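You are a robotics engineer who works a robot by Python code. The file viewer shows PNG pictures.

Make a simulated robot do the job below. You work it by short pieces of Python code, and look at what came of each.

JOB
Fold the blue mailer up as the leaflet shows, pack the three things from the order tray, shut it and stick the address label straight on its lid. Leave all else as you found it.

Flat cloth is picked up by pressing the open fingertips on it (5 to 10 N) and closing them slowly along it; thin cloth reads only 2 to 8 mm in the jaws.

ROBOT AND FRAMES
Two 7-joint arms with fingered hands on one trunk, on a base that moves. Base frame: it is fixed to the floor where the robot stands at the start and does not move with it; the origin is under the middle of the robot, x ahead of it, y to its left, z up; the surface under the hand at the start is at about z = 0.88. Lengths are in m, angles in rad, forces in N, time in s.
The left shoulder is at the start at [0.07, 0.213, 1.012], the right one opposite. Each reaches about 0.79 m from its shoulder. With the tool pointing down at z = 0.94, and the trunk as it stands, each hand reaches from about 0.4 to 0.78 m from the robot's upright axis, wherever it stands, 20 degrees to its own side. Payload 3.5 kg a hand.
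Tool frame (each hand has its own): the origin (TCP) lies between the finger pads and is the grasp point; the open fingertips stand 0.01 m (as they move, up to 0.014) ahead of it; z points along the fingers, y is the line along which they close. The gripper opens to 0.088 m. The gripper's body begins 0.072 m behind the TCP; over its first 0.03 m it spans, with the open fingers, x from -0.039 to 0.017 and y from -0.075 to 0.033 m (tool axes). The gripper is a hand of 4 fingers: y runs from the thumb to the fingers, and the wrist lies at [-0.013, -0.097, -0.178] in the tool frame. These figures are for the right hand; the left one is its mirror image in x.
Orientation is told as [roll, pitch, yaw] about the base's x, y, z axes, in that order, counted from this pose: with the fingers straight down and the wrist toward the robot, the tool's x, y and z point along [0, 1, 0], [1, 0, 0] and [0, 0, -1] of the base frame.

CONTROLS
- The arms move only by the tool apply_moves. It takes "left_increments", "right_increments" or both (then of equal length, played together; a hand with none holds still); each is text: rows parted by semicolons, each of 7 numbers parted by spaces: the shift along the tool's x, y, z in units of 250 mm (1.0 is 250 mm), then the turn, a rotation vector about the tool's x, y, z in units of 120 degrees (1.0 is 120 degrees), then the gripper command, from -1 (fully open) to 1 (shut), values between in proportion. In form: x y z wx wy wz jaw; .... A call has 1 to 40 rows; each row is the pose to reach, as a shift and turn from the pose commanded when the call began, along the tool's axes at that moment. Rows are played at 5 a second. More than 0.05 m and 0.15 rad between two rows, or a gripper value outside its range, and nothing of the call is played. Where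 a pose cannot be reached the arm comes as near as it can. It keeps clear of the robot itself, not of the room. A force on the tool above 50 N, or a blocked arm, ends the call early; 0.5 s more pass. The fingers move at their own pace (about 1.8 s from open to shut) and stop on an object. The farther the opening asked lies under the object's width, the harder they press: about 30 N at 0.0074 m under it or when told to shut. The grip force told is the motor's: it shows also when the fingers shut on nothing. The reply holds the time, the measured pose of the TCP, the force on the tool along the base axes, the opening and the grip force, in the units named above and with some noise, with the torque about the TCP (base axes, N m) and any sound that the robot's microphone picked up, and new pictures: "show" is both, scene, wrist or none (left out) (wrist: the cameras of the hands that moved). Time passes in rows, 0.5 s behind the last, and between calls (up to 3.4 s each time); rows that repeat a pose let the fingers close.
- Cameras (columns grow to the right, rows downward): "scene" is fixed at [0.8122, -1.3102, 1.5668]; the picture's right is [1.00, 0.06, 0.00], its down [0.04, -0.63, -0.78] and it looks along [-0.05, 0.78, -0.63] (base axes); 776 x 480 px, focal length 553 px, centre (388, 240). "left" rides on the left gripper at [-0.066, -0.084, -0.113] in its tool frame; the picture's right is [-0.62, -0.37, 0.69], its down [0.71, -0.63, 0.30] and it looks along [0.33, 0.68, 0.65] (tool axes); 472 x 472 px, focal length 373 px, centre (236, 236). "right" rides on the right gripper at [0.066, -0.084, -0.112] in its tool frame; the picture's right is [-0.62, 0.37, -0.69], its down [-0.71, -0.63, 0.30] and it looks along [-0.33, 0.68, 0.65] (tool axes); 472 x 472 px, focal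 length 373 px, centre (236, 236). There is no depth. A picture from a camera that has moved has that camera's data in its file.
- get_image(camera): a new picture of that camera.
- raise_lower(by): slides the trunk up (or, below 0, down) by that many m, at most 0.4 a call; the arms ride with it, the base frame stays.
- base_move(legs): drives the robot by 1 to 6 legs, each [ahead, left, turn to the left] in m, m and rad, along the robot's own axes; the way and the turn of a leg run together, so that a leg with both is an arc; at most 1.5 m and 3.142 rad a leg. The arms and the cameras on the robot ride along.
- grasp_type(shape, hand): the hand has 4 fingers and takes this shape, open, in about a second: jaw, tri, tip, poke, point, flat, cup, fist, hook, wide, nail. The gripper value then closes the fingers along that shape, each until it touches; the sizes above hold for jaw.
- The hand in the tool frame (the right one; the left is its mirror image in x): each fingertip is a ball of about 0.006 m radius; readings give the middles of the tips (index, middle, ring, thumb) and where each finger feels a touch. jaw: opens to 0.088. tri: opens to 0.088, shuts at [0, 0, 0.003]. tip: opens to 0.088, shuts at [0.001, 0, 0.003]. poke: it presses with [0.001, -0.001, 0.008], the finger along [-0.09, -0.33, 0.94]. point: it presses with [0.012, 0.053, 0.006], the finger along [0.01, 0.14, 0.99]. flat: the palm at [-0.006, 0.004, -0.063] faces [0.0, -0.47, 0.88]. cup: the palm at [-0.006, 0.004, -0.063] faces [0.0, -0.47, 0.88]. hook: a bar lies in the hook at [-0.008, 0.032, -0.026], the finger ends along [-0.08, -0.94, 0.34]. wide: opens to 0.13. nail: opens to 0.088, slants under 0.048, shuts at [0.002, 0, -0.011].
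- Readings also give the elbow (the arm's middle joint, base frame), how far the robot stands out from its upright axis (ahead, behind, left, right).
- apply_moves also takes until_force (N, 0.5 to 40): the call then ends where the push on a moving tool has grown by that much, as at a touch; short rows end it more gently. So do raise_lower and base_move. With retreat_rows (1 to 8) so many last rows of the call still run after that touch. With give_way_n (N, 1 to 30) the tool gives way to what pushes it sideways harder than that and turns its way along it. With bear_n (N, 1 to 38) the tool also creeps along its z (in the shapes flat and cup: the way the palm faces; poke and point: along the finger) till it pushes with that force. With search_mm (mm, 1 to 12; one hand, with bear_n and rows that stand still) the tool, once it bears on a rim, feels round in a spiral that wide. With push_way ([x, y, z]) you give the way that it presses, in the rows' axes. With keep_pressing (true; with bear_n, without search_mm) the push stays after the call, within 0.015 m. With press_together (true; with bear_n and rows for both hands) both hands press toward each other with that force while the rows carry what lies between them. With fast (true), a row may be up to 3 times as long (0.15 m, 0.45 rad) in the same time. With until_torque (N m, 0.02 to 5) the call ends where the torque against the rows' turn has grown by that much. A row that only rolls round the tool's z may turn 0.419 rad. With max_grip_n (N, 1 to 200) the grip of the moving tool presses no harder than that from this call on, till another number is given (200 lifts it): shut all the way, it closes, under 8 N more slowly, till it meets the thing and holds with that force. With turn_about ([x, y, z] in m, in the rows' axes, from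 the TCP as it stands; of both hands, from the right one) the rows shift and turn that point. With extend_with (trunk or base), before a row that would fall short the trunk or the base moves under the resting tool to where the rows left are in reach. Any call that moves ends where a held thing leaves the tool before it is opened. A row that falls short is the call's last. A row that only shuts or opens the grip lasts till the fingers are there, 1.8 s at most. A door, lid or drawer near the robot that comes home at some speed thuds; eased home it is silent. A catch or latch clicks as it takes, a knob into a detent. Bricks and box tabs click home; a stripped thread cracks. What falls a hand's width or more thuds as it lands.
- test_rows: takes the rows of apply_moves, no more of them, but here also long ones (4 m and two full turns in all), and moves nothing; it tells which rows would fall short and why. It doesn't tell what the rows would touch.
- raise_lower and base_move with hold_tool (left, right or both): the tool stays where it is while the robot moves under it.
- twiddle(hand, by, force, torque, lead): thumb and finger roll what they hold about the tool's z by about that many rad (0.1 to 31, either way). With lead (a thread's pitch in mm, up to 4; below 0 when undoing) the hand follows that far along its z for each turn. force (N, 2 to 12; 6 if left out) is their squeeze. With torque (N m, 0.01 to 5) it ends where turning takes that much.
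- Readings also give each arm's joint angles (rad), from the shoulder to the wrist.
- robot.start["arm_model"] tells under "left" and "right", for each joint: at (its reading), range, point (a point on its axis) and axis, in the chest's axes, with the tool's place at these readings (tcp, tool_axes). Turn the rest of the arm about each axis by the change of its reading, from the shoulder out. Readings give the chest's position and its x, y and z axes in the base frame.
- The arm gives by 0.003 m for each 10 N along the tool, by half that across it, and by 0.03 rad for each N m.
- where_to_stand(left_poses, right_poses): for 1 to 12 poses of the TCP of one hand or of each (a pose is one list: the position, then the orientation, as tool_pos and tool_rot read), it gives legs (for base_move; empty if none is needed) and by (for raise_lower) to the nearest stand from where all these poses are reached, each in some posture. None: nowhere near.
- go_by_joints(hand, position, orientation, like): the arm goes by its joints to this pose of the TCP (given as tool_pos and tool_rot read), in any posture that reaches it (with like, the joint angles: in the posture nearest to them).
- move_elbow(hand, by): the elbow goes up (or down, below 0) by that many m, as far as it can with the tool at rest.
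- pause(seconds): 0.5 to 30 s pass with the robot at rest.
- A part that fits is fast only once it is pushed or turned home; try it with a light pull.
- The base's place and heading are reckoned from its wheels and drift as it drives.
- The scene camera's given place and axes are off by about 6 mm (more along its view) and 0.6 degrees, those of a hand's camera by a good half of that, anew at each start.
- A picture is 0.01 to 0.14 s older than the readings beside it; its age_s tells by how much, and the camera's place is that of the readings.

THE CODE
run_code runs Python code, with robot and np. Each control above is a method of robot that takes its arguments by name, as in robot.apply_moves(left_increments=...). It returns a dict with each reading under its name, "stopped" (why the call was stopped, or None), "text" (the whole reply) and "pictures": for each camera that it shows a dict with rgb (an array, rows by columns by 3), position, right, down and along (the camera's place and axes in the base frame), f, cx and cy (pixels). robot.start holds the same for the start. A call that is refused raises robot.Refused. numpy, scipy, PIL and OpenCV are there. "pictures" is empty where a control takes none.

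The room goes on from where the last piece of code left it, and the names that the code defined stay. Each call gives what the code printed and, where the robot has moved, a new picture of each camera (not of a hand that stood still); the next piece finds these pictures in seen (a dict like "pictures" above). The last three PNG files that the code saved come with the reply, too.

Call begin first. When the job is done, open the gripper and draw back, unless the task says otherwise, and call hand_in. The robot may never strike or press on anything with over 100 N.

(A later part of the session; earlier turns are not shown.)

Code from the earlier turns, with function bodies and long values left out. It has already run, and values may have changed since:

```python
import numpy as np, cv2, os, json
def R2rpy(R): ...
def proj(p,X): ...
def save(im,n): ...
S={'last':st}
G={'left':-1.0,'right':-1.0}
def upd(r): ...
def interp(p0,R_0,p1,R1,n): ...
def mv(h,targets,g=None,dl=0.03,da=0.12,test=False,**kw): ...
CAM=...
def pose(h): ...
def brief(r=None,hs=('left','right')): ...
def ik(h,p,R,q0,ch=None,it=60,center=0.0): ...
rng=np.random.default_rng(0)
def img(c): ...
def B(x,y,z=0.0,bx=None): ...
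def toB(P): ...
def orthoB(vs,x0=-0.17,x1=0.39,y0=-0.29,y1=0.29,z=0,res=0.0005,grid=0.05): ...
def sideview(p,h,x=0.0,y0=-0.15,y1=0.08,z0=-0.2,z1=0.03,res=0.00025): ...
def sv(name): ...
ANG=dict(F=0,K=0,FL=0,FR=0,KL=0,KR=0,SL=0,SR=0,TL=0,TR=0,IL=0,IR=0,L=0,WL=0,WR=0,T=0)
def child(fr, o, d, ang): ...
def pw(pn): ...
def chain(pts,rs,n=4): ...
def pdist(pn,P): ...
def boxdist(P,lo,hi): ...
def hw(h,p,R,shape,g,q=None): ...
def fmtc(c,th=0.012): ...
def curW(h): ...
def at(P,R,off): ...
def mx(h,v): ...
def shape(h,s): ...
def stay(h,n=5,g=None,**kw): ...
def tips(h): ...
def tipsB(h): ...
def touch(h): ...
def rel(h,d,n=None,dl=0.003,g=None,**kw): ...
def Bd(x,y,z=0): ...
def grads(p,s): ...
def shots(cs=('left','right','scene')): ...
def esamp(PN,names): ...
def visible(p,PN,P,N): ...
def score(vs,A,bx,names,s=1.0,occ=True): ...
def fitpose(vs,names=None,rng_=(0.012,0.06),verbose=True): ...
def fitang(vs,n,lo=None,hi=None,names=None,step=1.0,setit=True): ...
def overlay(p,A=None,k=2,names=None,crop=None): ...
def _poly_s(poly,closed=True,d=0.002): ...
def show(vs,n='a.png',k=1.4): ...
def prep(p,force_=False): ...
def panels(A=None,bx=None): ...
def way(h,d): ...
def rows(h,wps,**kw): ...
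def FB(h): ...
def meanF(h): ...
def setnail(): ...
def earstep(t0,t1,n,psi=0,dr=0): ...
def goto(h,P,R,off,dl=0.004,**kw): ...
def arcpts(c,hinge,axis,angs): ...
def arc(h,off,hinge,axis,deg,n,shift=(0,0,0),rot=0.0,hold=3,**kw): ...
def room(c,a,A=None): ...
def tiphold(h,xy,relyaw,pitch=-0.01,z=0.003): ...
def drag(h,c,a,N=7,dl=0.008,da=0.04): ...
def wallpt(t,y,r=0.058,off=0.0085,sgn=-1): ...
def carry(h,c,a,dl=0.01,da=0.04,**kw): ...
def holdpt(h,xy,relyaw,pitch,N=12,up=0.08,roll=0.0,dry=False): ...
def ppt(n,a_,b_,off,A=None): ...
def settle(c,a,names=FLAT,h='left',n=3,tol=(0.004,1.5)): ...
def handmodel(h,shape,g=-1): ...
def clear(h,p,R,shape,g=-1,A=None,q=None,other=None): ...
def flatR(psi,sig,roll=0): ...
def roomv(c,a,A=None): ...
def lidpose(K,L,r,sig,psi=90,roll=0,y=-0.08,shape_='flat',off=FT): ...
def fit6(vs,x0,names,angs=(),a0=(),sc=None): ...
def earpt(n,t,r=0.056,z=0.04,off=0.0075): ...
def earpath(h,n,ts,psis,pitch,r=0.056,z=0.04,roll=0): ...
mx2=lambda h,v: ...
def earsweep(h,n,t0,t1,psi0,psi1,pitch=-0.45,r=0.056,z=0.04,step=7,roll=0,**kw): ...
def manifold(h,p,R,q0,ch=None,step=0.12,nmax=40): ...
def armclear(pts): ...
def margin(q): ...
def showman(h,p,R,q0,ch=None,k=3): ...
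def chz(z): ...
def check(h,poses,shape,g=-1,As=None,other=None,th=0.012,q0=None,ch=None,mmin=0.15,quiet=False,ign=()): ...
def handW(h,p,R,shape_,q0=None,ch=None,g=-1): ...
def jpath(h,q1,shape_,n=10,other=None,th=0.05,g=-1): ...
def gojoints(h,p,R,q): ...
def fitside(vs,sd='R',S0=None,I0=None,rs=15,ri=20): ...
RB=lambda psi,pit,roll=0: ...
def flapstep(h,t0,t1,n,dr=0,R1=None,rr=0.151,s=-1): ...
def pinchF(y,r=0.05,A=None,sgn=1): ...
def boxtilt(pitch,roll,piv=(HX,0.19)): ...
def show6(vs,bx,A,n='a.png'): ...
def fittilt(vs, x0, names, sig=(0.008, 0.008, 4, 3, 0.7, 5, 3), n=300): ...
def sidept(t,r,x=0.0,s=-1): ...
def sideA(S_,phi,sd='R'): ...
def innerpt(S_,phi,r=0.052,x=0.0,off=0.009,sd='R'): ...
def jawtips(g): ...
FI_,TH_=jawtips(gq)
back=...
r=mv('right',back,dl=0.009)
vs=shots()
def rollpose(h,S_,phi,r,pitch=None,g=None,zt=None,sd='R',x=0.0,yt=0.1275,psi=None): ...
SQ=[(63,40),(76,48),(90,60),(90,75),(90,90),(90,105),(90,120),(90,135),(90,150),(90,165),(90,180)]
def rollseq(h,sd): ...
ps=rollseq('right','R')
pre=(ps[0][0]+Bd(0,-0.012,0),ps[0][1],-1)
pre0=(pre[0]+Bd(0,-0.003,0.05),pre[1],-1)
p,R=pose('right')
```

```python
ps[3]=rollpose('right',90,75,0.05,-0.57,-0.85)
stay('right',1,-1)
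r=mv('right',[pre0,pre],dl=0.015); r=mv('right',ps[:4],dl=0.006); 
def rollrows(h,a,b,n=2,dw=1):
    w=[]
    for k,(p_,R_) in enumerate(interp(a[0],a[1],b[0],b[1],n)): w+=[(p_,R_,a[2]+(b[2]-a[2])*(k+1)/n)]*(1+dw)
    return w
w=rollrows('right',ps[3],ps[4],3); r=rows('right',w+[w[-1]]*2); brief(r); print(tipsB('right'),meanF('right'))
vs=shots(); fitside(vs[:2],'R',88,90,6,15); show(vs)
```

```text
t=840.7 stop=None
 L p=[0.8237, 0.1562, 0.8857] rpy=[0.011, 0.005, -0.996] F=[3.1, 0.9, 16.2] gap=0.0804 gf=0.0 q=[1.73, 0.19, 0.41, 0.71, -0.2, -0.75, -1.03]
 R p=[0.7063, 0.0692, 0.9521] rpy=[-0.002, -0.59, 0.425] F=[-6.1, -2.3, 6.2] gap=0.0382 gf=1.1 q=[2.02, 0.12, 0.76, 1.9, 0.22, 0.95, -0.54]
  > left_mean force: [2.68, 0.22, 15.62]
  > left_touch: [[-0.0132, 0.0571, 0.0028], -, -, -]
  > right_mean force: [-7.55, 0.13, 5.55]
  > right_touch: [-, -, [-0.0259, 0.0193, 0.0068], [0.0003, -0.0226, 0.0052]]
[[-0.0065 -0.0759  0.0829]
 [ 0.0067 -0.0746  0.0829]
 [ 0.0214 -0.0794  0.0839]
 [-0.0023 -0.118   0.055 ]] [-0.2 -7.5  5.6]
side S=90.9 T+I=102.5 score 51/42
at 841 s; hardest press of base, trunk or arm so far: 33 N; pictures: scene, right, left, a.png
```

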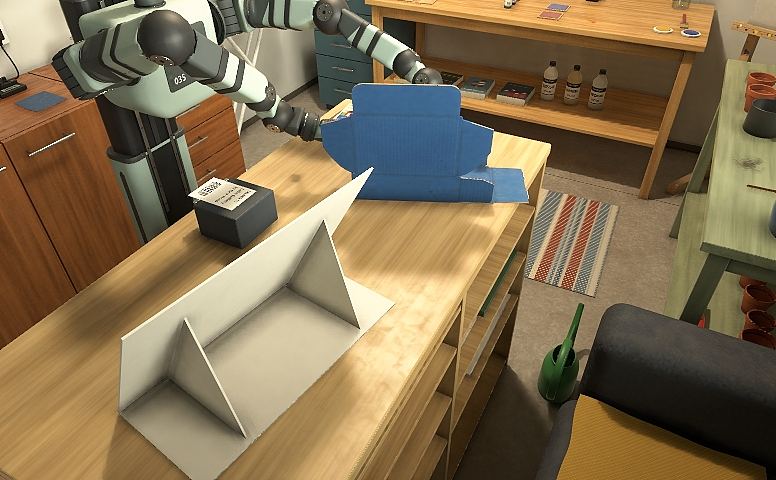

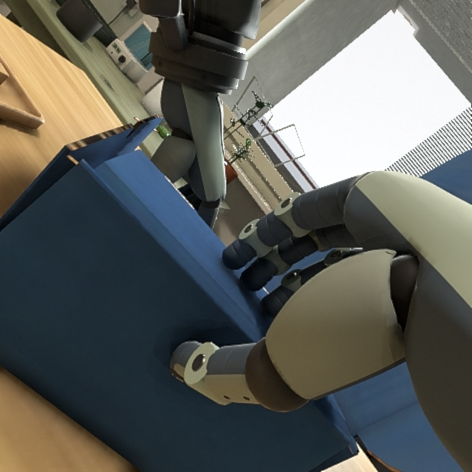

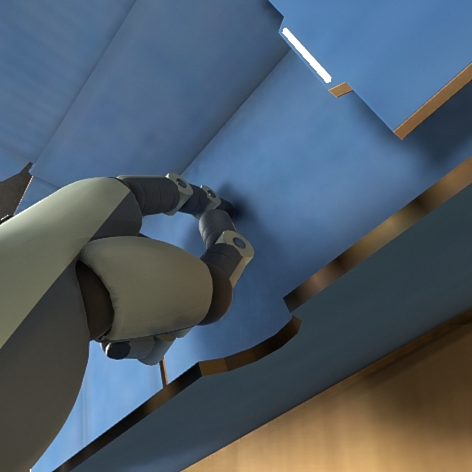

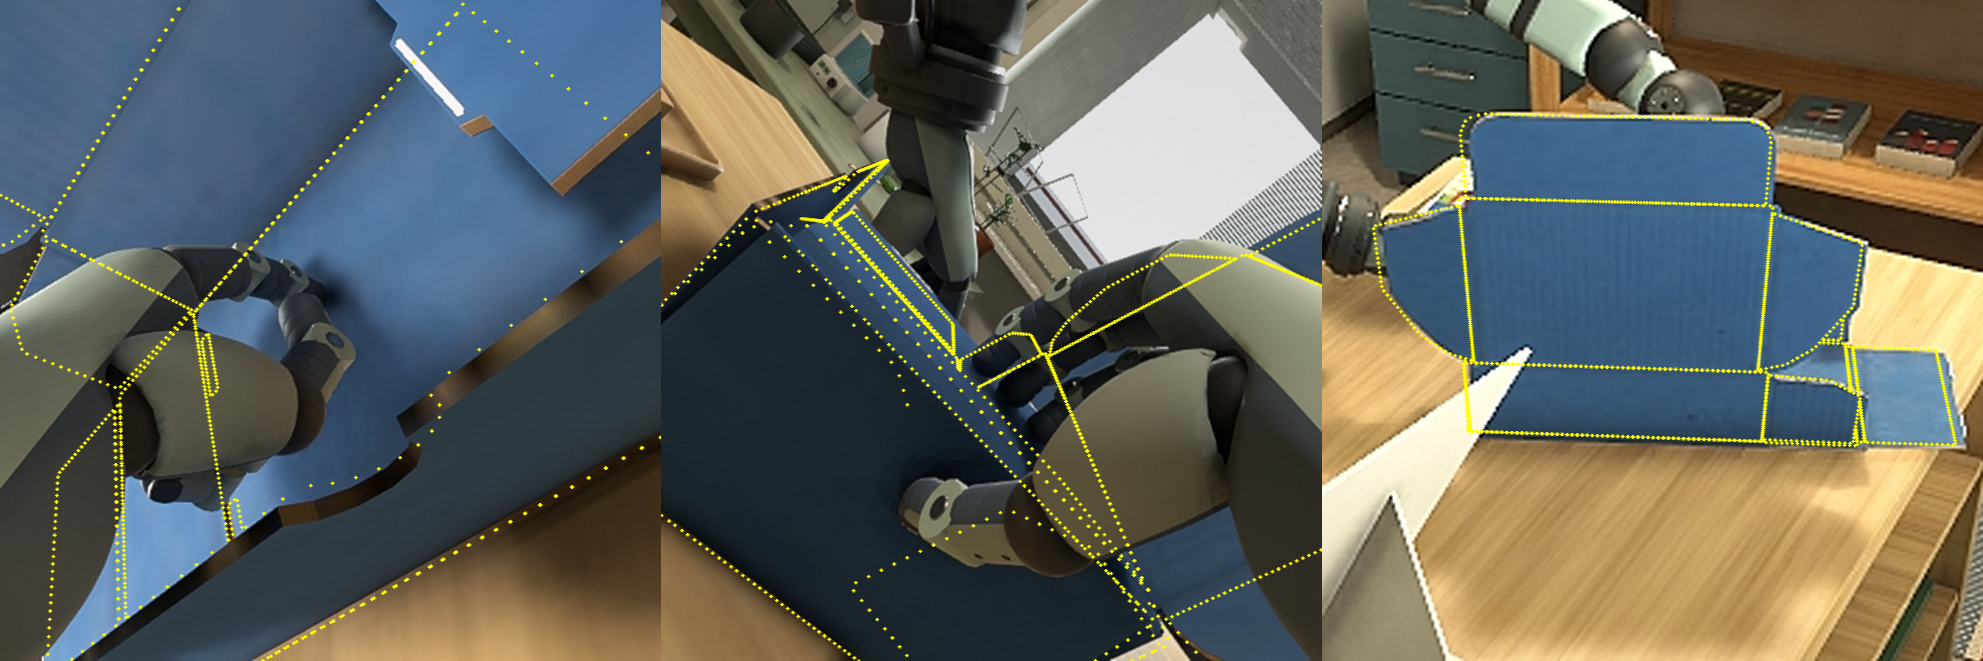

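```python
print([round(t[2],3) for t in w], G)
r=upd(robot.pause(seconds=0.5)); print('\n'.join(l for l in r['text'].split('\n') if l.startswith('right') or 'the ' in l))
```

```text
[-0.728, -0.728, -0.606, -0.606, -0.483, -0.483] {'left': -1.0, 'right': -0.4834417546585156}
right_tool_pos: [0.6755, -0.218, 0.9521]
right_tool_rot: [0.0, -0.593, 0.013]
right_contact_force: [-5.8, 0.7, 7.1]
right_mean force: [-6.27, 0.5, 6.41]
right_moment: [-0.07, 0.04, -0.02]
right_finger_gap: 0.0385
right_gripper_force: 0.9
right_shape: jaw
right_fingertips: [[0.0049, 0.0232, 0.0025], [-0.0083, 0.0242, 0.0032], [-0.0229, 0.0207, -0.0003], [0.0011, -0.0273, 0.0023]]
right_touch: [-, [-0.0094, 0.0222, 0.0098], [-0.0258, 0.0186, 0.0068], [-0.0003, -0.0228, 0.0047]]
right_joint angles: [2.021, 0.122, 0.759, 1.904, 0.222, 0.949, -0.539]
right_elbow: [0.3694, -0.3858, 1.2636]
at 841 s; hardest press of base, trunk or arm so far: 33 N; pictures: scene, left
```

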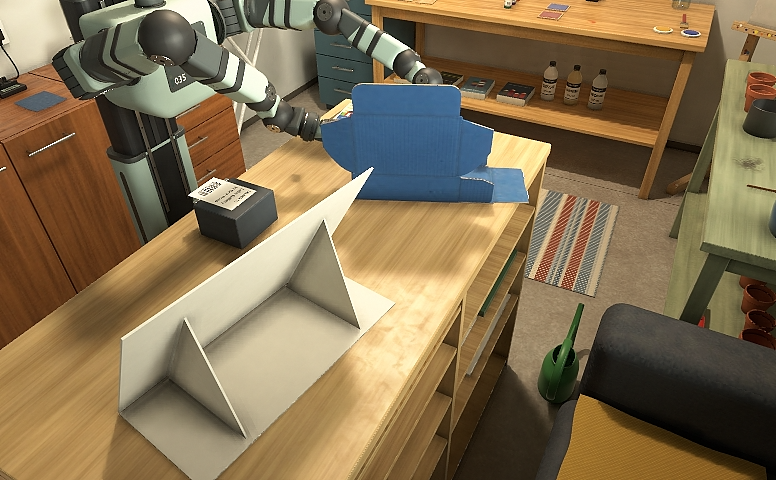

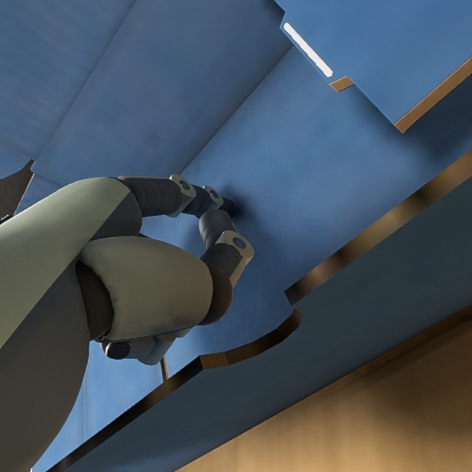

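```python
THc=np.array(S['last']['right_fingertips'][3])
p,R=pose('right'); th0=toB(p+R@THc); print(th0)
w=[at(B(th0[0],-0.1245,th0[2]),R,THc)]
for k in np.linspace(0,1,9)[1:]:
    w.append(at(B(th0[0],-0.1245,th0[2]+(0.037-th0[2])*k**1.5),RB(90,-0.59+0.57*k),THc))
r=mv('right',w[:1],dl=0.003); r=stay('right',3); print(meanF('right'),r['right_finger_gap'])
r=rows('right',[x for t in w[1:5] for x in (t,t)]+[w[4]]*2); brief(r,('right',)); print(tipsB('right'),meanF('right'))
if np.linalg.norm(meanF('right'))<10:
    r=rows('right',[x for t in w[5:] for x in (t,t)]+[w[-1]]*2); brief(r,('right',)); print(tipsB('right'),meanF('right'))
vs=shots(); fitpose(vs,['floor','SL','IL','F','FL','K','L','T','WL'],rng_=(0.005,0.03)); fitside(vs[:2],'R',90,138,6,18); show(vs)
```

```text
[-0.00246464 -0.11772028  0.05493604]
[-0.9  0.4  3.7] 0.0385
t=844.2 stop=stopped in row 3 (right hand): the held thing left the tool; the commanded pose is now the measured one
 R p=[0.7014, 0.068, 0.9507] rpy=[-0.006, -0.524, 0.417] F=[-0.6, -0.8, 0.5] gap=0.0637 gf=0.0 q=[2.02, 0.14, 0.83, 1.91, 0.38, 0.88, -0.47]
  > left_touch: [[-0.0141, 0.057, 0.0041], -, -, -]
  > right_touch: [[0.0042, 0.0374, 0.0077], -, -, -]
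[[-0.007  -0.0661  0.0872]
 [ 0.0066 -0.064   0.0882]
 [ 0.0204 -0.0674  0.0899]
 [-0.0023 -0.1327  0.0487]] None
Traceback (most recent call last):
  File "code145", line 8, in <module>
    if np.linalg.norm(meanF('right'))<10:
       ~~~~~~~~~~~~~~^^^^^^^^^^^^^^^^
TypeError: unsupported operand type(s) for *: 'NoneType' and 'NoneType'
at 844 s; hardest press of base, trunk or arm so far: 33 N; pictures: scene, right
```

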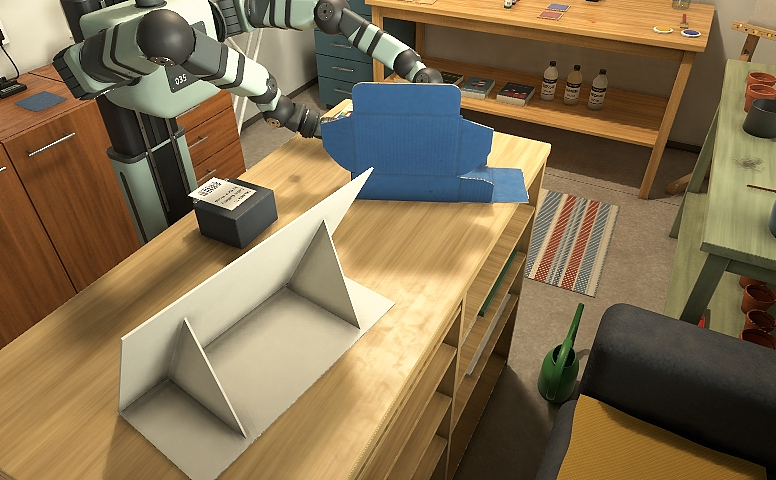

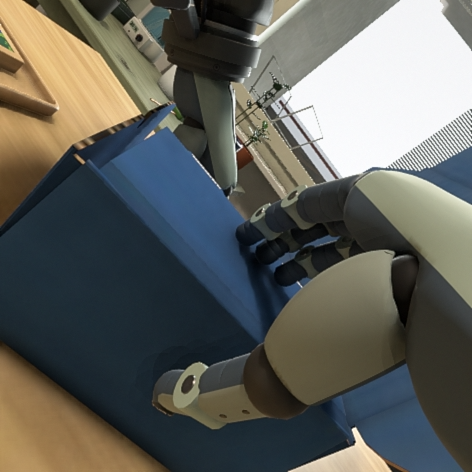

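```python
vs=shots(); fitpose(vs,['floor','SL','IL','F','FL','K','L','T','WL'],rng_=(0.005,0.03))
def rollto(h,t,n=4,**kw):
    p,R=pose(h); w=[(a,b,t[2]) for a,b in interp(p,R,t[0],t[1],n)]
    w[0]=(w[0][0],w[0][1],G[h])
    r=rows(h,w+[w[-1]]*3,**kw)
    T=tipsB(h); print('stop' if r['stopped'] else 'ok','gap %.4f gf %.1f'%(r[h+'_finger_gap'],r[h+'_gripper_force']),'f',T[1][1:],'th',T[3][1:],'F',FB(h),meanF(h),touch(h))
    for l in r['text'].split('\n'):
        if any(k in l for k in('sound','heard','click','stopped')): print('   >',l)
    return r
for phi,r_,zt in ((105,0.048,0.046),(120,0.047,0.046),(135,0.046,0.045)):
    r=rollto('right',rollpose('right',90,phi,r_,zt=zt,yt=0.1265),max_grip_n=3)
    if np.linalg.norm(FB('right'))>9: break
vs=shots(); fitside(vs[:2],'R',88,135,8,18); show(vs)
```

```text
box [0.7979 0.1068 0.88  ] a=-66.50 score 350
ok gap 0.0562 gf 0.1 f [-0.062   0.0748] th [-0.1256  0.0473] F [-0.2  0.8  2.8] [-0.8  0.3  1.6] right_touch: [-, [-0.0101, 0.0337, 0.0093], -, -]
ok gap 0.0495 gf 0.2 f [-0.0681  0.0635] th [-0.1285  0.0487] F [0.8 1.3 2.5] [1.  1.3 2. ] right_touch: [[0.0053, 0.0269, 0.0083], [-0.0086, 0.0299, 0.0101], -, -]
ok gap 0.0396 gf 1.5 f [-0.0729  0.0497] th [-0.126   0.0443] F [-0.8  0.7  2.3] [-0.2  0.1  2.3] right_touch: [-, [-0.0121, 0.0253, 0.009], [-0.0236, 0.0197, 0.0036], [-0.0001, -0.0208, 0.0026]]
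side S=87.3 T+I=132.4 score 84/49
at 850 s; hardest press of base, trunk or arm so far: 33 N; pictures: scene, right, a.png
```

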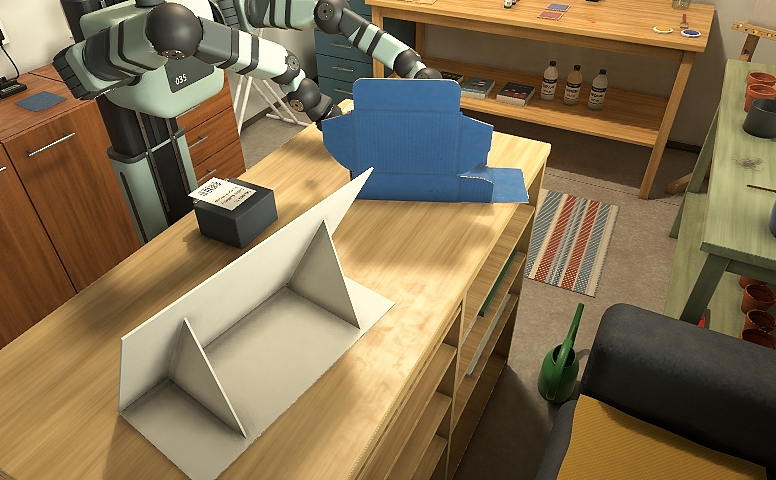

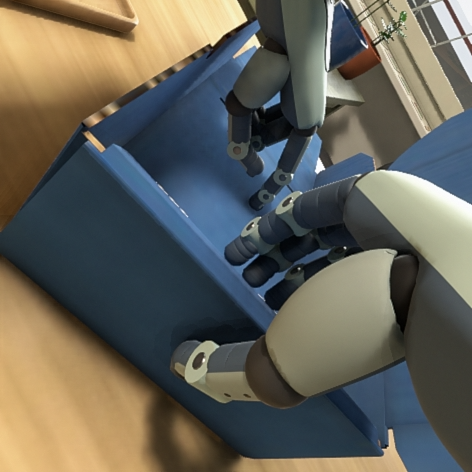

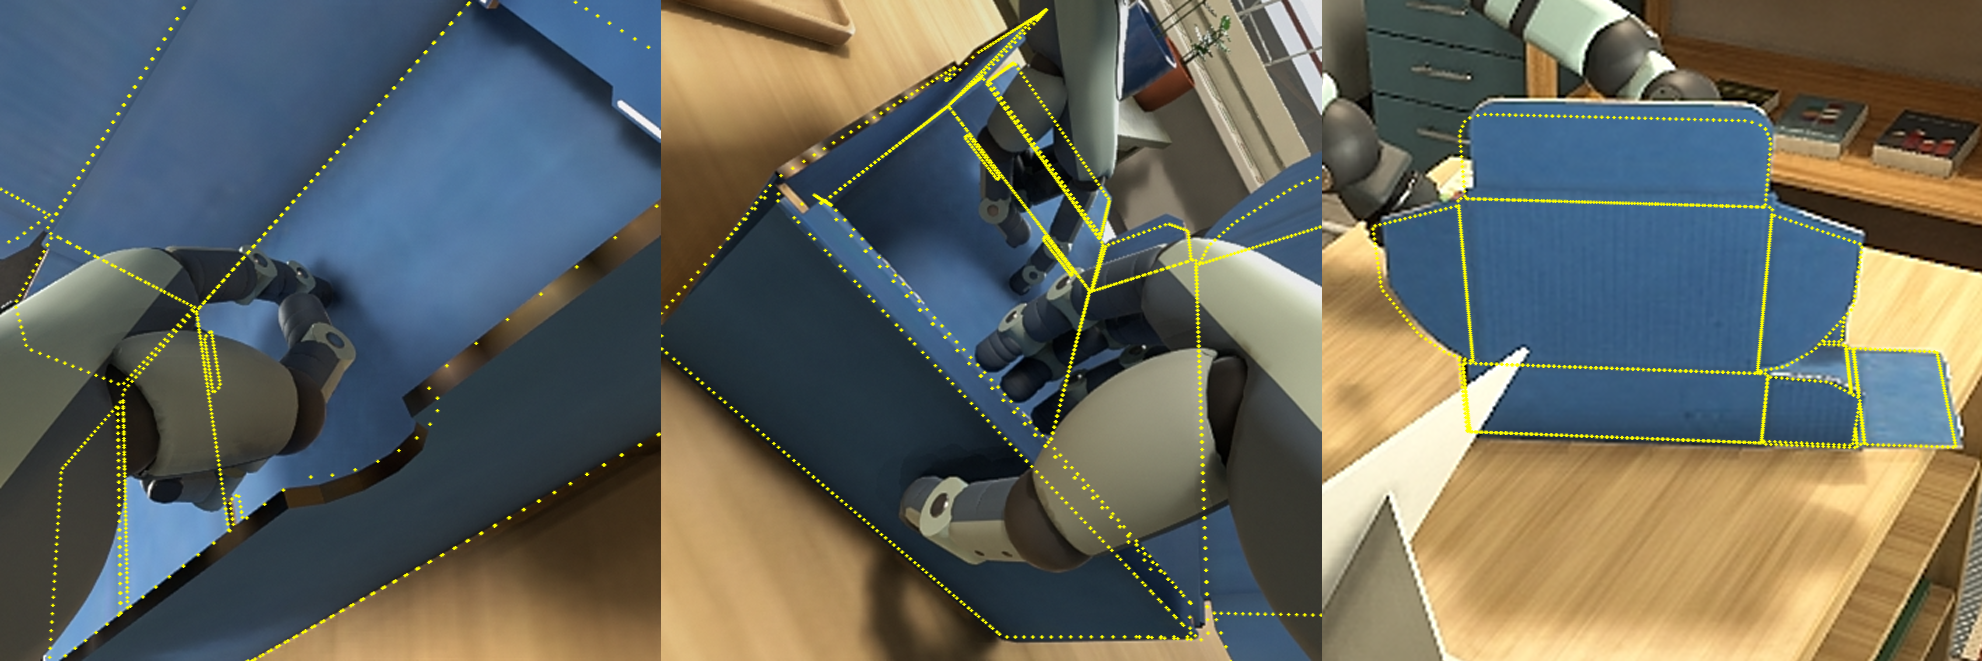

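```python
for phi,r_ in ((150,0.046),(165,0.045),(180,0.044)):
    r=rollto('right',rollpose('right',90,phi,r_,yt=0.1265),max_grip_n=5)
    if np.linalg.norm(FB('right'))>10: break
vs=shots(); fitside(vs[:2],'R',90,170,6,15); fitang(vs,'K',76,95,['K','KL','L','T','WL']); fitang(vs,'F',78,95,['F','FL']); show(vs)
```

```text
ok gap 0.0343 gf 4.7 f [-0.0793  0.0419] th [-0.1235  0.043 ] F [-0.7 -0.3  1.4] [-0.5  0.   1.7] right_touch: [[0.0057, 0.0195, 0.0062], [-0.0091, 0.0212, 0.0079], -, [0.0006, -0.0162, 0.0022]]
ok gap 0.0250 gf 5.3 f [-0.0891  0.0352] th [-0.1249  0.0364] F [0.5 1.4 1.2] [-0.1  1.8  1.9] right_touch: [[0.0049, 0.0165, 0.0054], [-0.0088, 0.0153, 0.0054], -, [0.0009, -0.0106, 0.0023]]
ok gap 0.0238 gf 4.7 f [-0.0933  0.0349] th [-0.1242  0.0347] F [-1.5  6.   3. ] [-0.3  6.1  3.4] right_touch: [[0.0047, 0.0152, 0.0033], [-0.0096, 0.016, 0.0039], [-0.0238, 0.0137, 0.0012], [0.0008, -0.008, 0.0023]]
side S=88.3 T+I=186.0 score 70/42
K=86.8 (179/152); F=86.8 (94/68);
at 855 s; hardest press of base, trunk or arm so far: 33 N; pictures: scene, right, a.png
```

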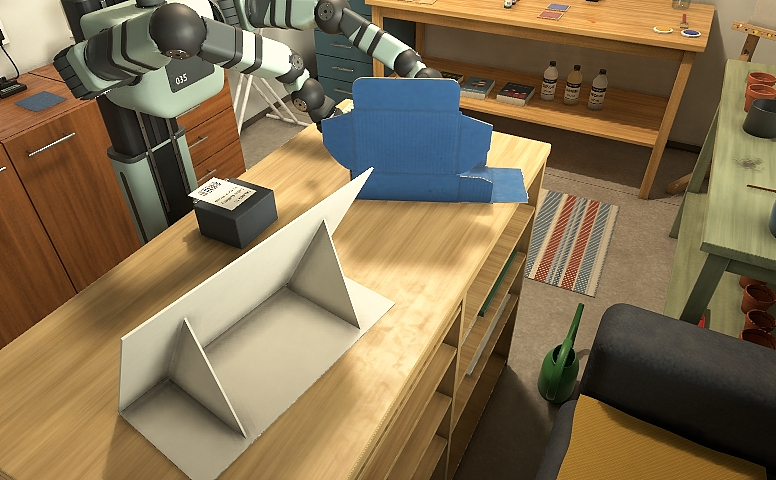

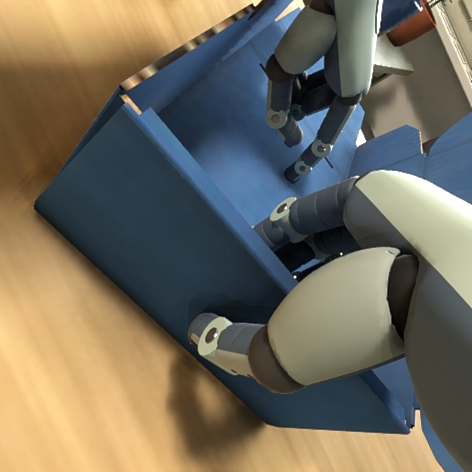

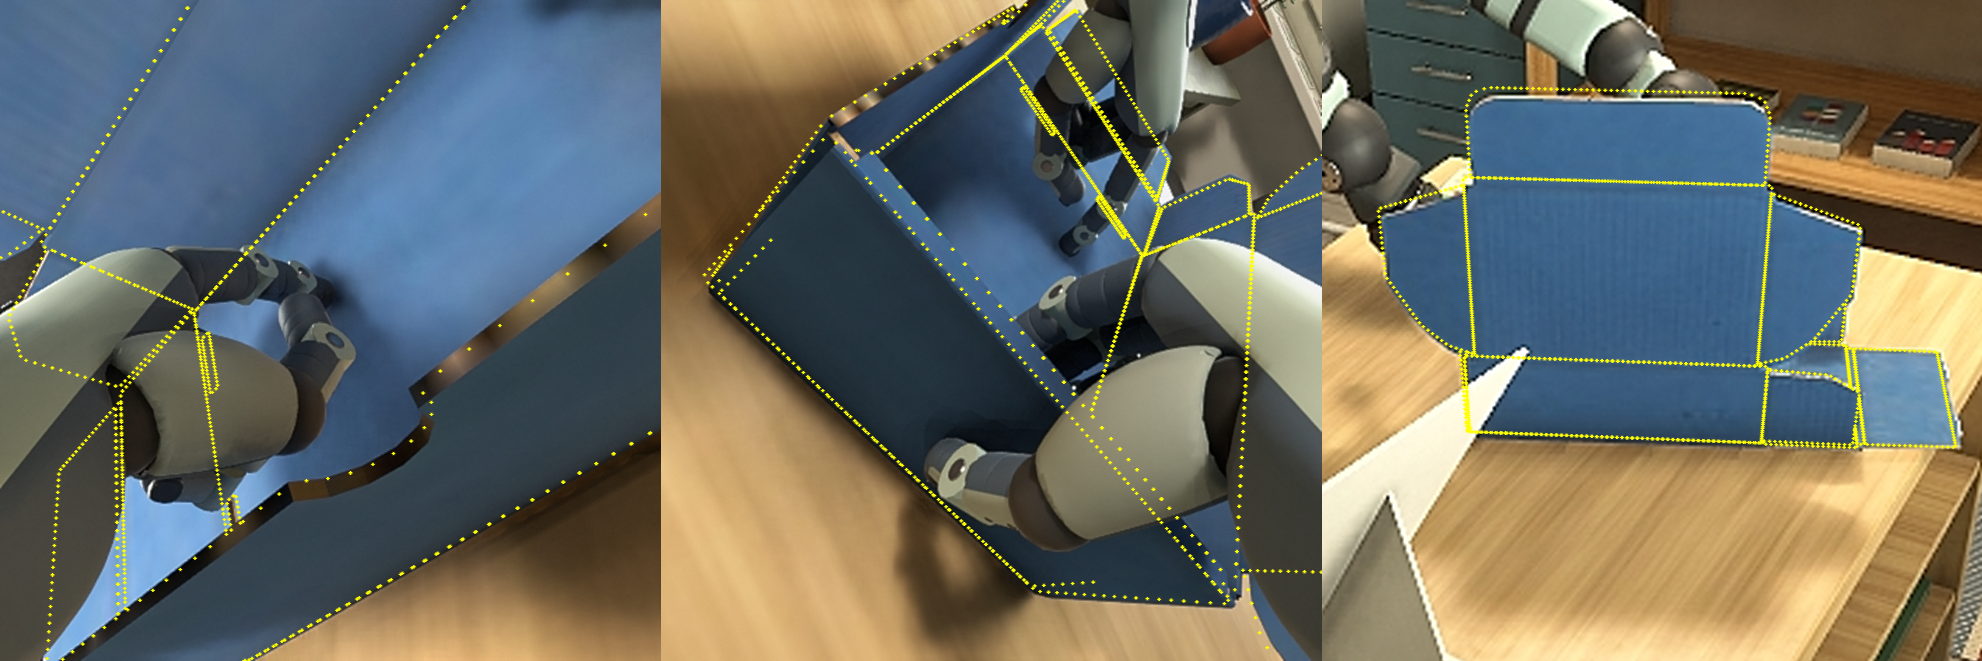

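```python
def squeeze(h,N,n=5):
    r=stay(h,n,1.0,max_grip_n=N); T=tipsB(h)
    print(N,'gap %.4f gf %.1f'%(r[h+'_finger_gap'],r[h+'_gripper_force']),'f',T[1][1:],'th',T[3][1:],'F',FB(h),touch(h))
    for l in r['text'].split('\n'):
        if any(k in l for k in('sound','heard','click','stopped')): print('   >',l)
    return r
for N in (10,16,24):
    r=squeeze('right',N)
    if 'click' in r['text'] or r['right_finger_gap']<0.013: break
print(r['text'][-600:])
vs=shots(); ANG.update(sideA(90,180)); show(vs)
```

```text
10 gap 0.0227 gf 10.4 f [-0.0934  0.0344] th [-0.1228  0.0356] F [-0.3  6.4  2.9] right_touch: [[0.0045, 0.0135, 0.004], [-0.0085, 0.015, 0.0045], [-0.0228, 0.0143, 0.0011], [0.0011, -0.0086, 0.0017]]
16 gap 0.0229 gf 16.0 f [-0.0933  0.0342] th [-0.1231  0.0354] F [-0.2  6.4  2.1] right_touch: [[0.0042, 0.014, 0.0031], [-0.0102, 0.0147, 0.005], [-0.0239, 0.0127, 0.0011], [0.0015, -0.0077, 0.0008]]
24 gap 0.0204 gf 23.7 f [-0.0934  0.0336] th [-0.122   0.0361] F [-0.5  6.2  2.6] right_touch: [[0.0053, 0.0142, 0.0037], [-0.0105, 0.0136, 0.0044], [-0.023, 0.0131, 0.0003], [0.0012, -0.0076, 0.0014]]
.0053, 0.0142, 0.0037], [-0.0105, 0.0136, 0.0044], [-0.023, 0.0131, 0.0003], [0.0012, -0.0076, 0.0014]]
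right_joint angles: [2.026, 0.049, 0.918, 1.597, 0.665, 0.162, -0.4]
right_elbow: [0.3739, -0.3658, 1.2659]
right joints allow a turn about the tool's z of: [0.873, -1.92]
trunk travel left (down, up): [-0.715, 0.125]
robot x, y, heading: [0.1462, -0.042, -0.409]
stands out: [0.724, 0.265, 0.323, 0.28]
chest position: [0.1456, -0.041, 1.1521]
chest axes: [[0.9185, -0.3953, -0.002], [0.3953, 0.9185, -0.0008], [0.0022, 0.0, 1.0]]
hardest press of base, trunk or arm so far: 33 N
stops so far: 1
at 858 s; hardest press of base, trunk or arm so far: 33 N; pictures: scene, right, left, a.png
```

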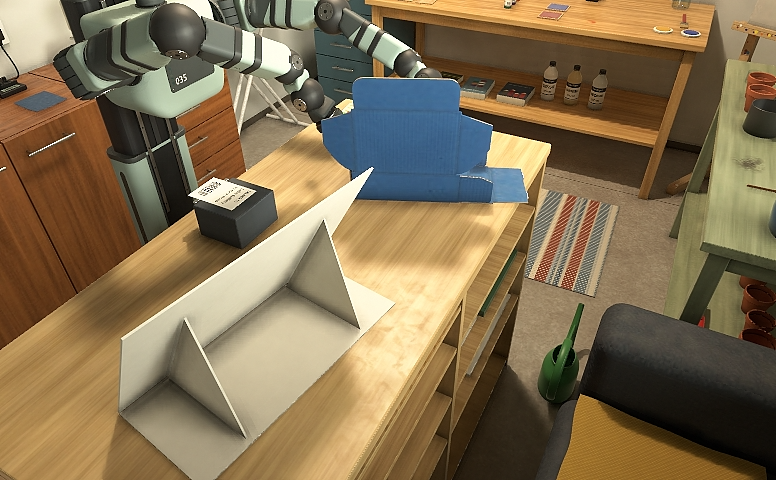

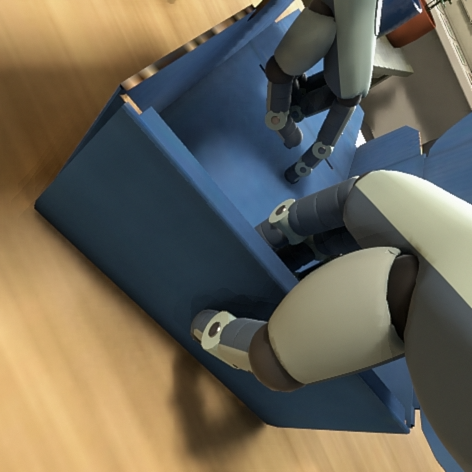

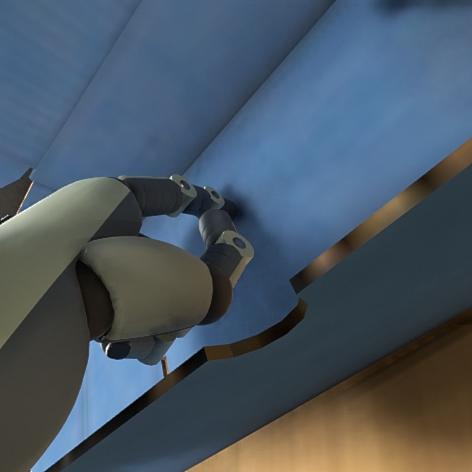

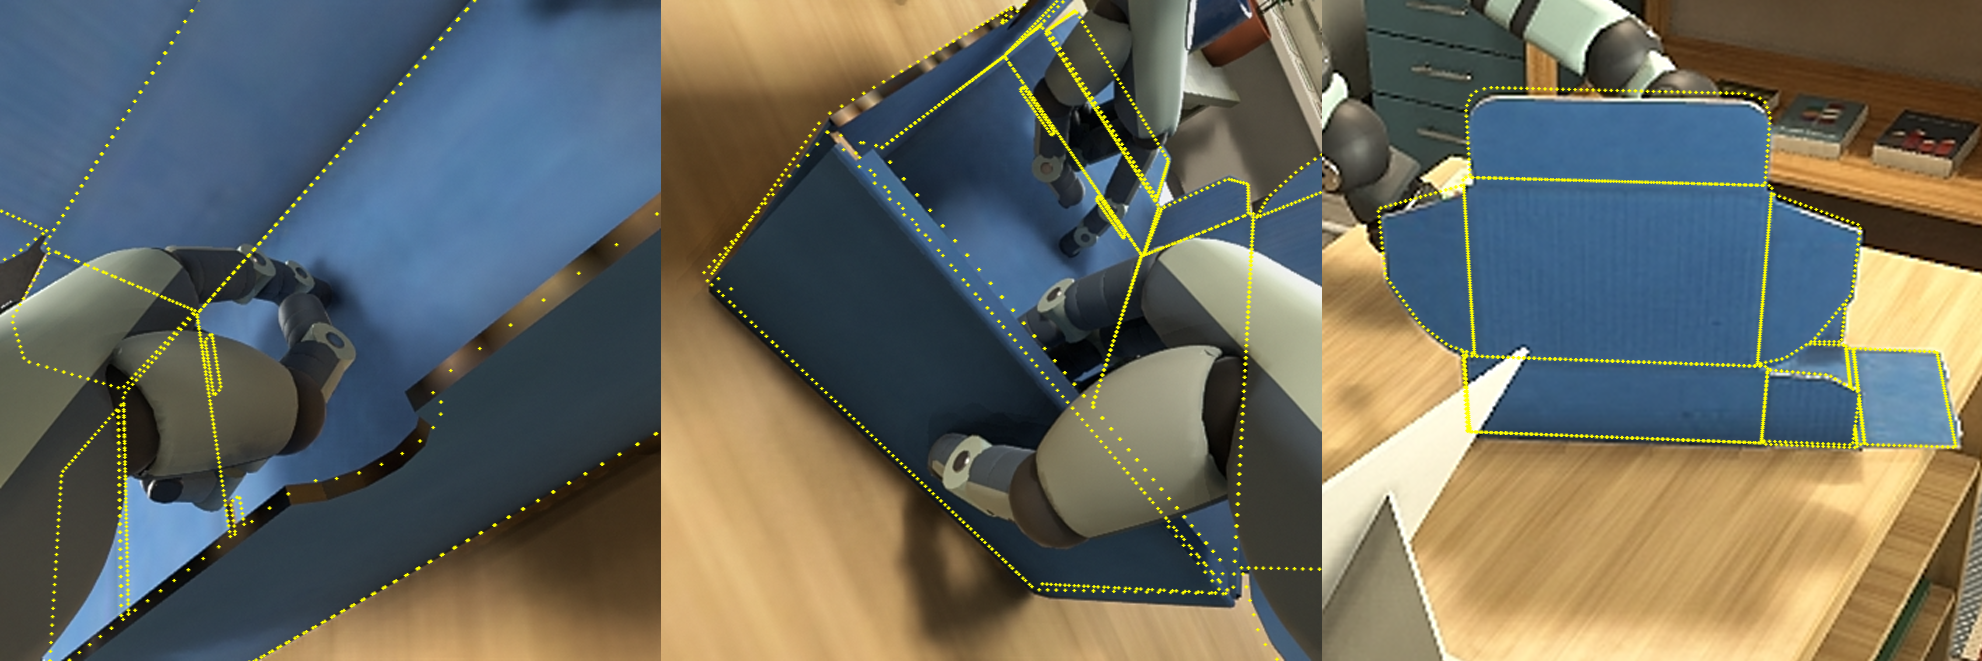

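```python
r=squeeze('right',8,3)
t=holdpt('left',(0.02,0.035),-0.25,0.05,dry=True); t=(t[0]+[0,0,0.035],t[1]); p,R=pose('left')
seq=[(p+[0,0,0.035],R),t]
if check('left',seq,'point',other=curW('right'),th=0.02):
    r=mv('left',seq,dl=0.01); brief(r)
vs=shots(); fitpose(vs,['floor','SL','IL','F','FL','K','L','T','WL'],rng_=(0.005,0.03)); show(vs); save(cv2.resize(vs[0]['rgb'],None,fx=3,fy=3,interpolation=cv2.INTER_CUBIC),'b.png')
```

```text
8 gap 0.0232 gf 8.4 f [-0.094   0.0338] th [-0.1247  0.0364] F [-0.5  6.8  1.9] right_touch: [[0.0051, 0.0146, 0.0035], [-0.0098, 0.0144, 0.0043], [-0.0233, 0.0128, 0.0018], [-0.0002, -0.007, 0.001]]
0 ok   [1.8, 0.2, 0.4, 0.7, -0.2, -0.8, -1.0] m0.60 arm/things 155 
1 BAD e0.029 [1.5, 0.0, 0.6, 0.1, -0.0, -1.3, -1.5] m0.08 arm/things 166 
box [0.7979 0.1055 0.88  ] a=-65.74 score 403
at 859 s; hardest press of base, trunk or arm so far: 33 N; pictures: scene, left, a.png, b.png
```

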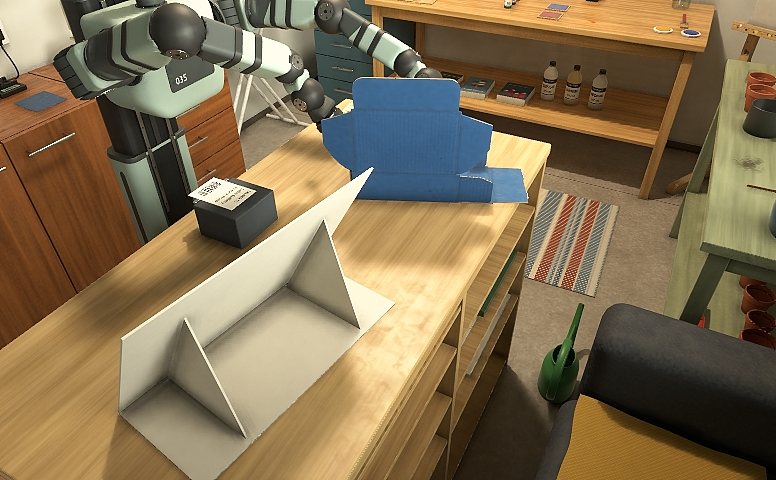

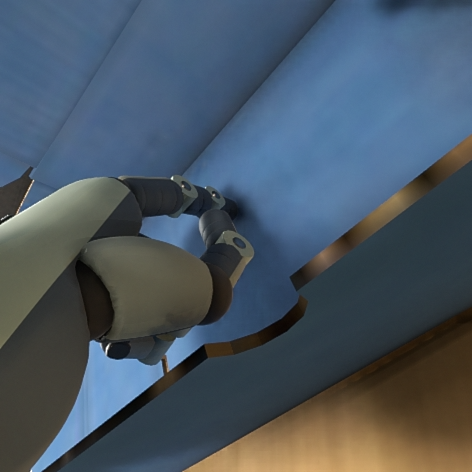

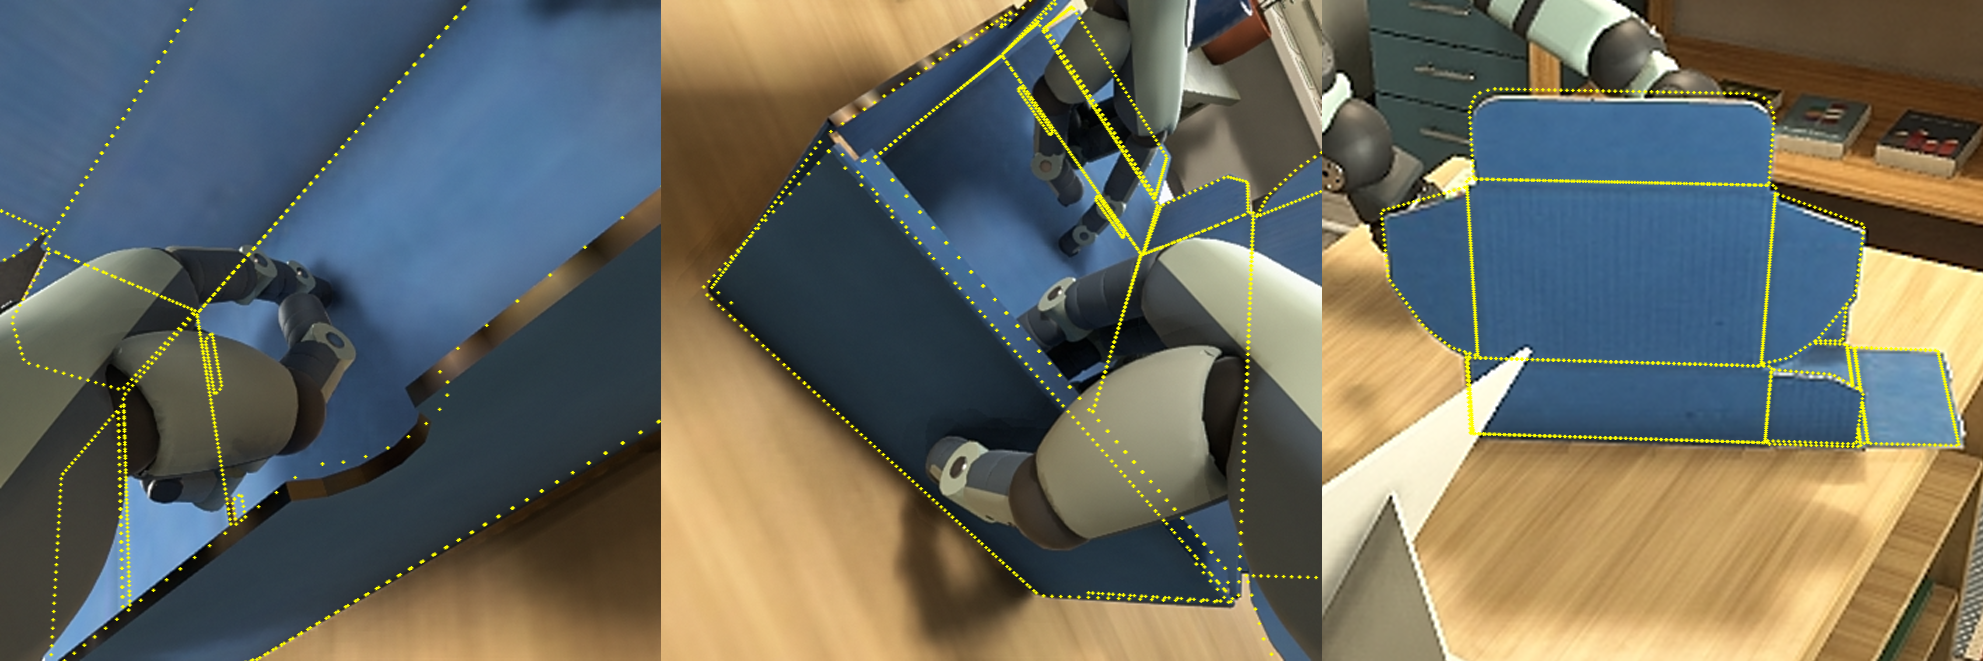

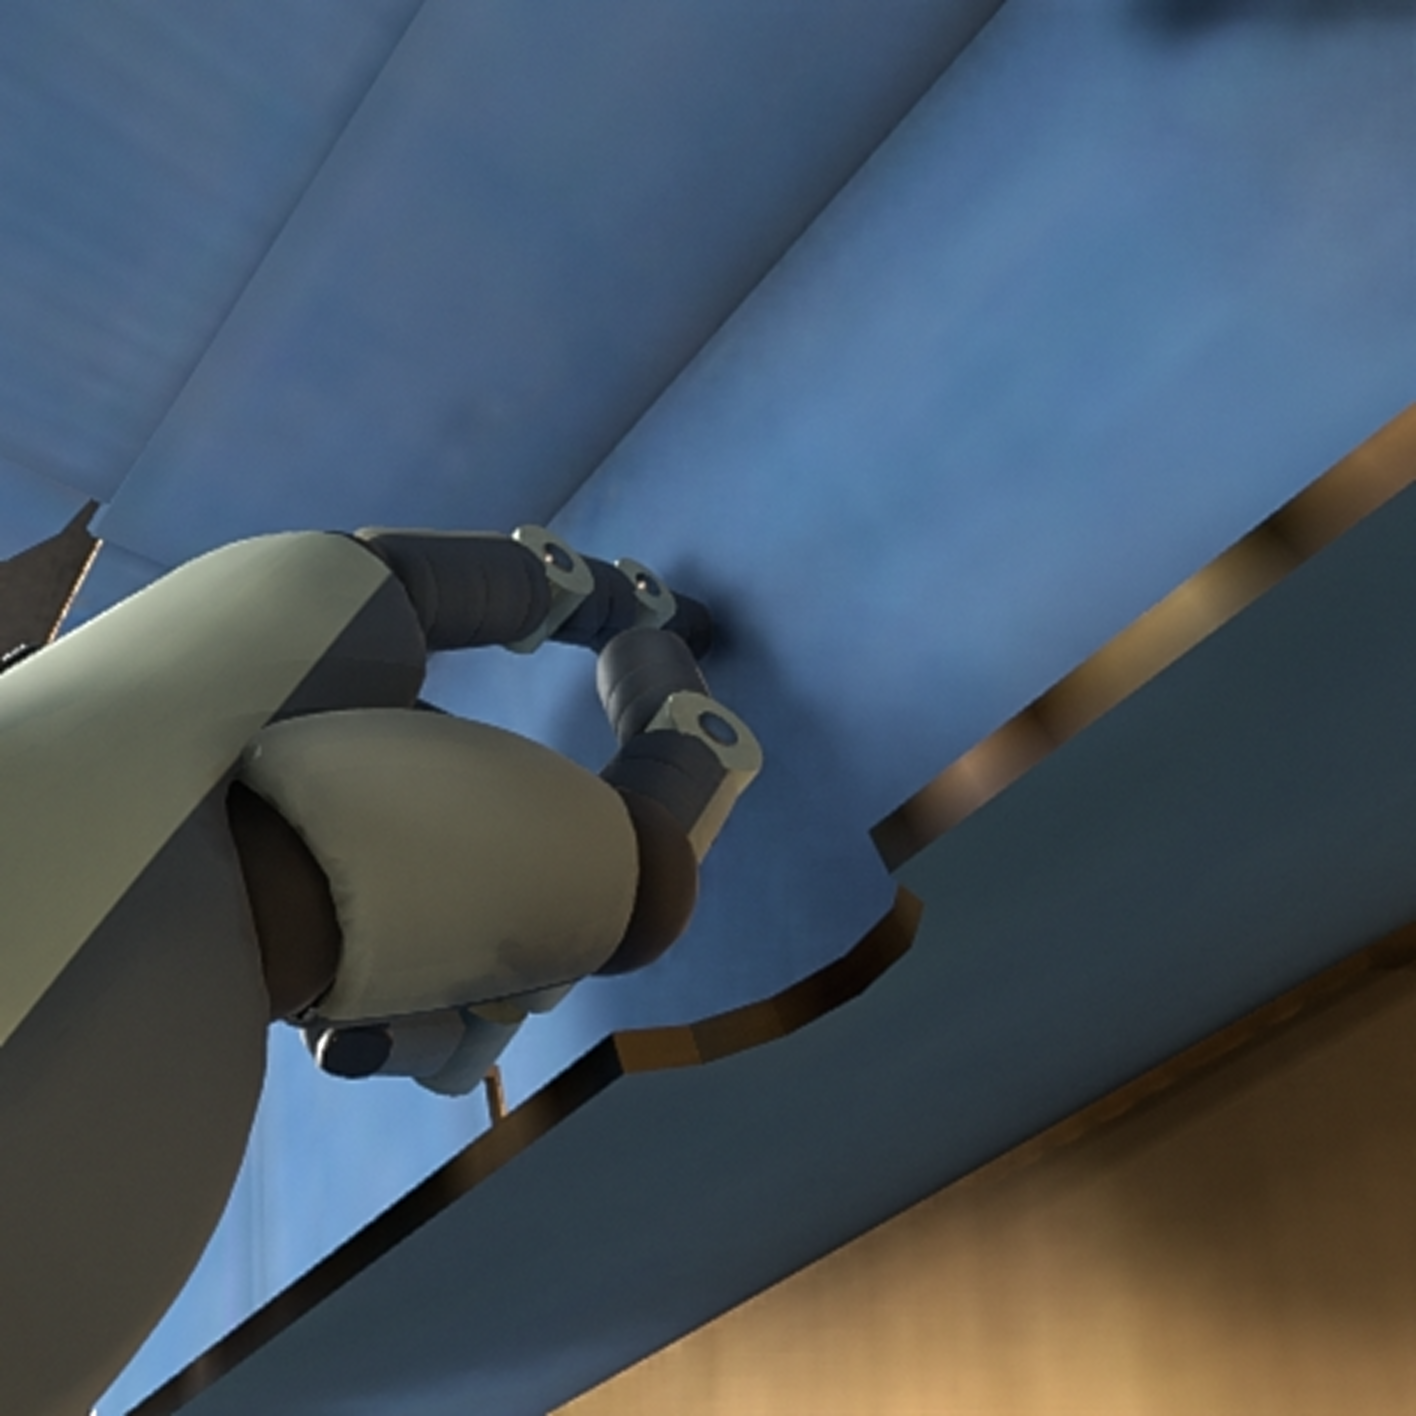

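```python
def campic(h,p,R):
    c=CAM[h]; return dict(position=p+R@c['p'],right=R@c['r'],down=R@c['d'],along=R@c['a'],f=373.,cx=236.,cy=236.)
def findview(h,Ts,gen,shape_,n=400,other=None,minc=0.012,top=3,g=-1,A=None):
    mask=img(h); mask=prep(mask)['mask']; out=[]; q0=np.array(S['last'][h+'_joint angles']); PN=panels(A); Ts=np.array(Ts)
    for i in range(n):
        p,R=gen(); pc=campic(h,p,R); uv=proj(pc,Ts)
        if ((Ts-pc['position'])@pc['along']).min()<0.05 or uv.min()<25 or uv.max()>447: continue
        if mask[uv[:,1].astype(int),uv[:,0].astype(int)].any(): continue
        if not visible(pc,PN,Ts,np.array(['x']*len(Ts))).all(): continue
        q,e,pts=ik(h,p,R,q0,it=30,center=0.1)
        if e>1e-3 or margin(q)<0.25: continue
        c=min(clear(h,p,R,shape_,g,A,q,other).values())
        if c<minc: continue
        out.append((np.linalg.norm(q-q0),p,R,uv,c))
    out.sort(key=lambda t:t[0])
    for o in out[:top]: print('dq %.2f'%o[0],np.round(toB(o[1]),3),np.round(R2rpy(o[2]),2),np.round(o[3]).tolist(),'clear %.3f'%o[4])
    return out
gen=lambda:(B(rng.uniform(-0.06,0.0),rng.uniform(-0.02,0.06),rng.uniform(0.04,0.14)),RB(rng.uniform(-15,15),rng.uniform(-0.2,0.4),rng.uniform(-0.5,0.5)))
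vw=findview('left',[B(0.05,-0.092,0.005),B(-0.03,-0.092,0.005),B(0.05,-0.1,0.03)],gen,'point',n=1500,other=curW('right'),A=sideA(90,166))
```

```text
dq 0.32 [-0.038 -0.009  0.04 ] [-0.06  0.16 -1.31] [[279.0, 102.0], [392.0, 162.0], [264.0, 64.0]] clear 0.021
dq 0.34 [-0.035 -0.008  0.045] [-0.26 -0.01 -1.11] [[344.0, 140.0], [438.0, 223.0], [342.0, 101.0]] clear 0.027
dq 0.35 [-0.032 -0.005  0.052] [-0.1   0.21 -1.14] [[327.0, 100.0], [436.0, 189.0], [323.0, 62.0]] clear 0.031
at 859 s; hardest press of base, trunk or arm so far: 33 N; pictures: none, as the robot has not moved
```

```python
rel('right',Bd(0,0.002,0.0005),dl=0.002); print(FB('right'))
p,R=pose('left'); t=(vw[0][1]+[0,0,0.008],vw[0][2]); seq=[(p+[0,0,0.03],R),t]
if check('left',seq,'point',other=curW('right'),th=0.02):
    r=mv('left',seq,dl=0.01); brief(r)
vs=shots(); fitpose(vs,['floor','SL','IL','F','FL','K','L','T','WL'],rng_=(0.005,0.03)); fitside(vs[:2],'R',90,166,4,9); show(vs); save(cv2.resize(vs[0]['rgb'],None,fx=3,fy=3,interpolation=cv2.INTER_CUBIC),'b.png')
```

```text
[-0.5  4.3  3.6]
0 ok   [1.8, 0.2, 0.4, 0.7, -0.2, -0.8, -1.0] m0.60 arm/things 150 
1 ok   [1.9, 0.1, 0.4, 0.8, -0.2, -1.0, -1.1] m0.52 arm/things 180 
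t=862.2 stop=None
 L p=[0.7694, 0.1359, 0.9175] rpy=[-0.075, 0.191, -1.316] F=[-0.2, 0.4, 0.3] gap=0.0805 gf=0.1 q=[1.88, 0.1, 0.32, 0.83, -0.23, -1.0, -1.1]
 R p=[0.6965, 0.0625, 0.9175] rpy=[0.001, -0.001, 0.411] F=[-0.1, 0.7, 4.9] gap=0.0202 gf=8.2 q=[2.03, 0.04, 0.92, 1.59, 0.67, 0.15, -0.4]
  > right_touch: [[0.0052, 0.0124, 0.0049], [-0.0091, 0.0117, 0.0035], [-0.0222, 0.0114, 0.001], [-0.0009, -0.0098, 0.0015]]
box [0.798  0.1052 0.88  ] a=-67.56 score 360
side S=89.1 T+I=160.8 score 62/51
at 862 s; hardest press of base, trunk or arm so far: 33 N; pictures: scene, left, a.png, b.png
```

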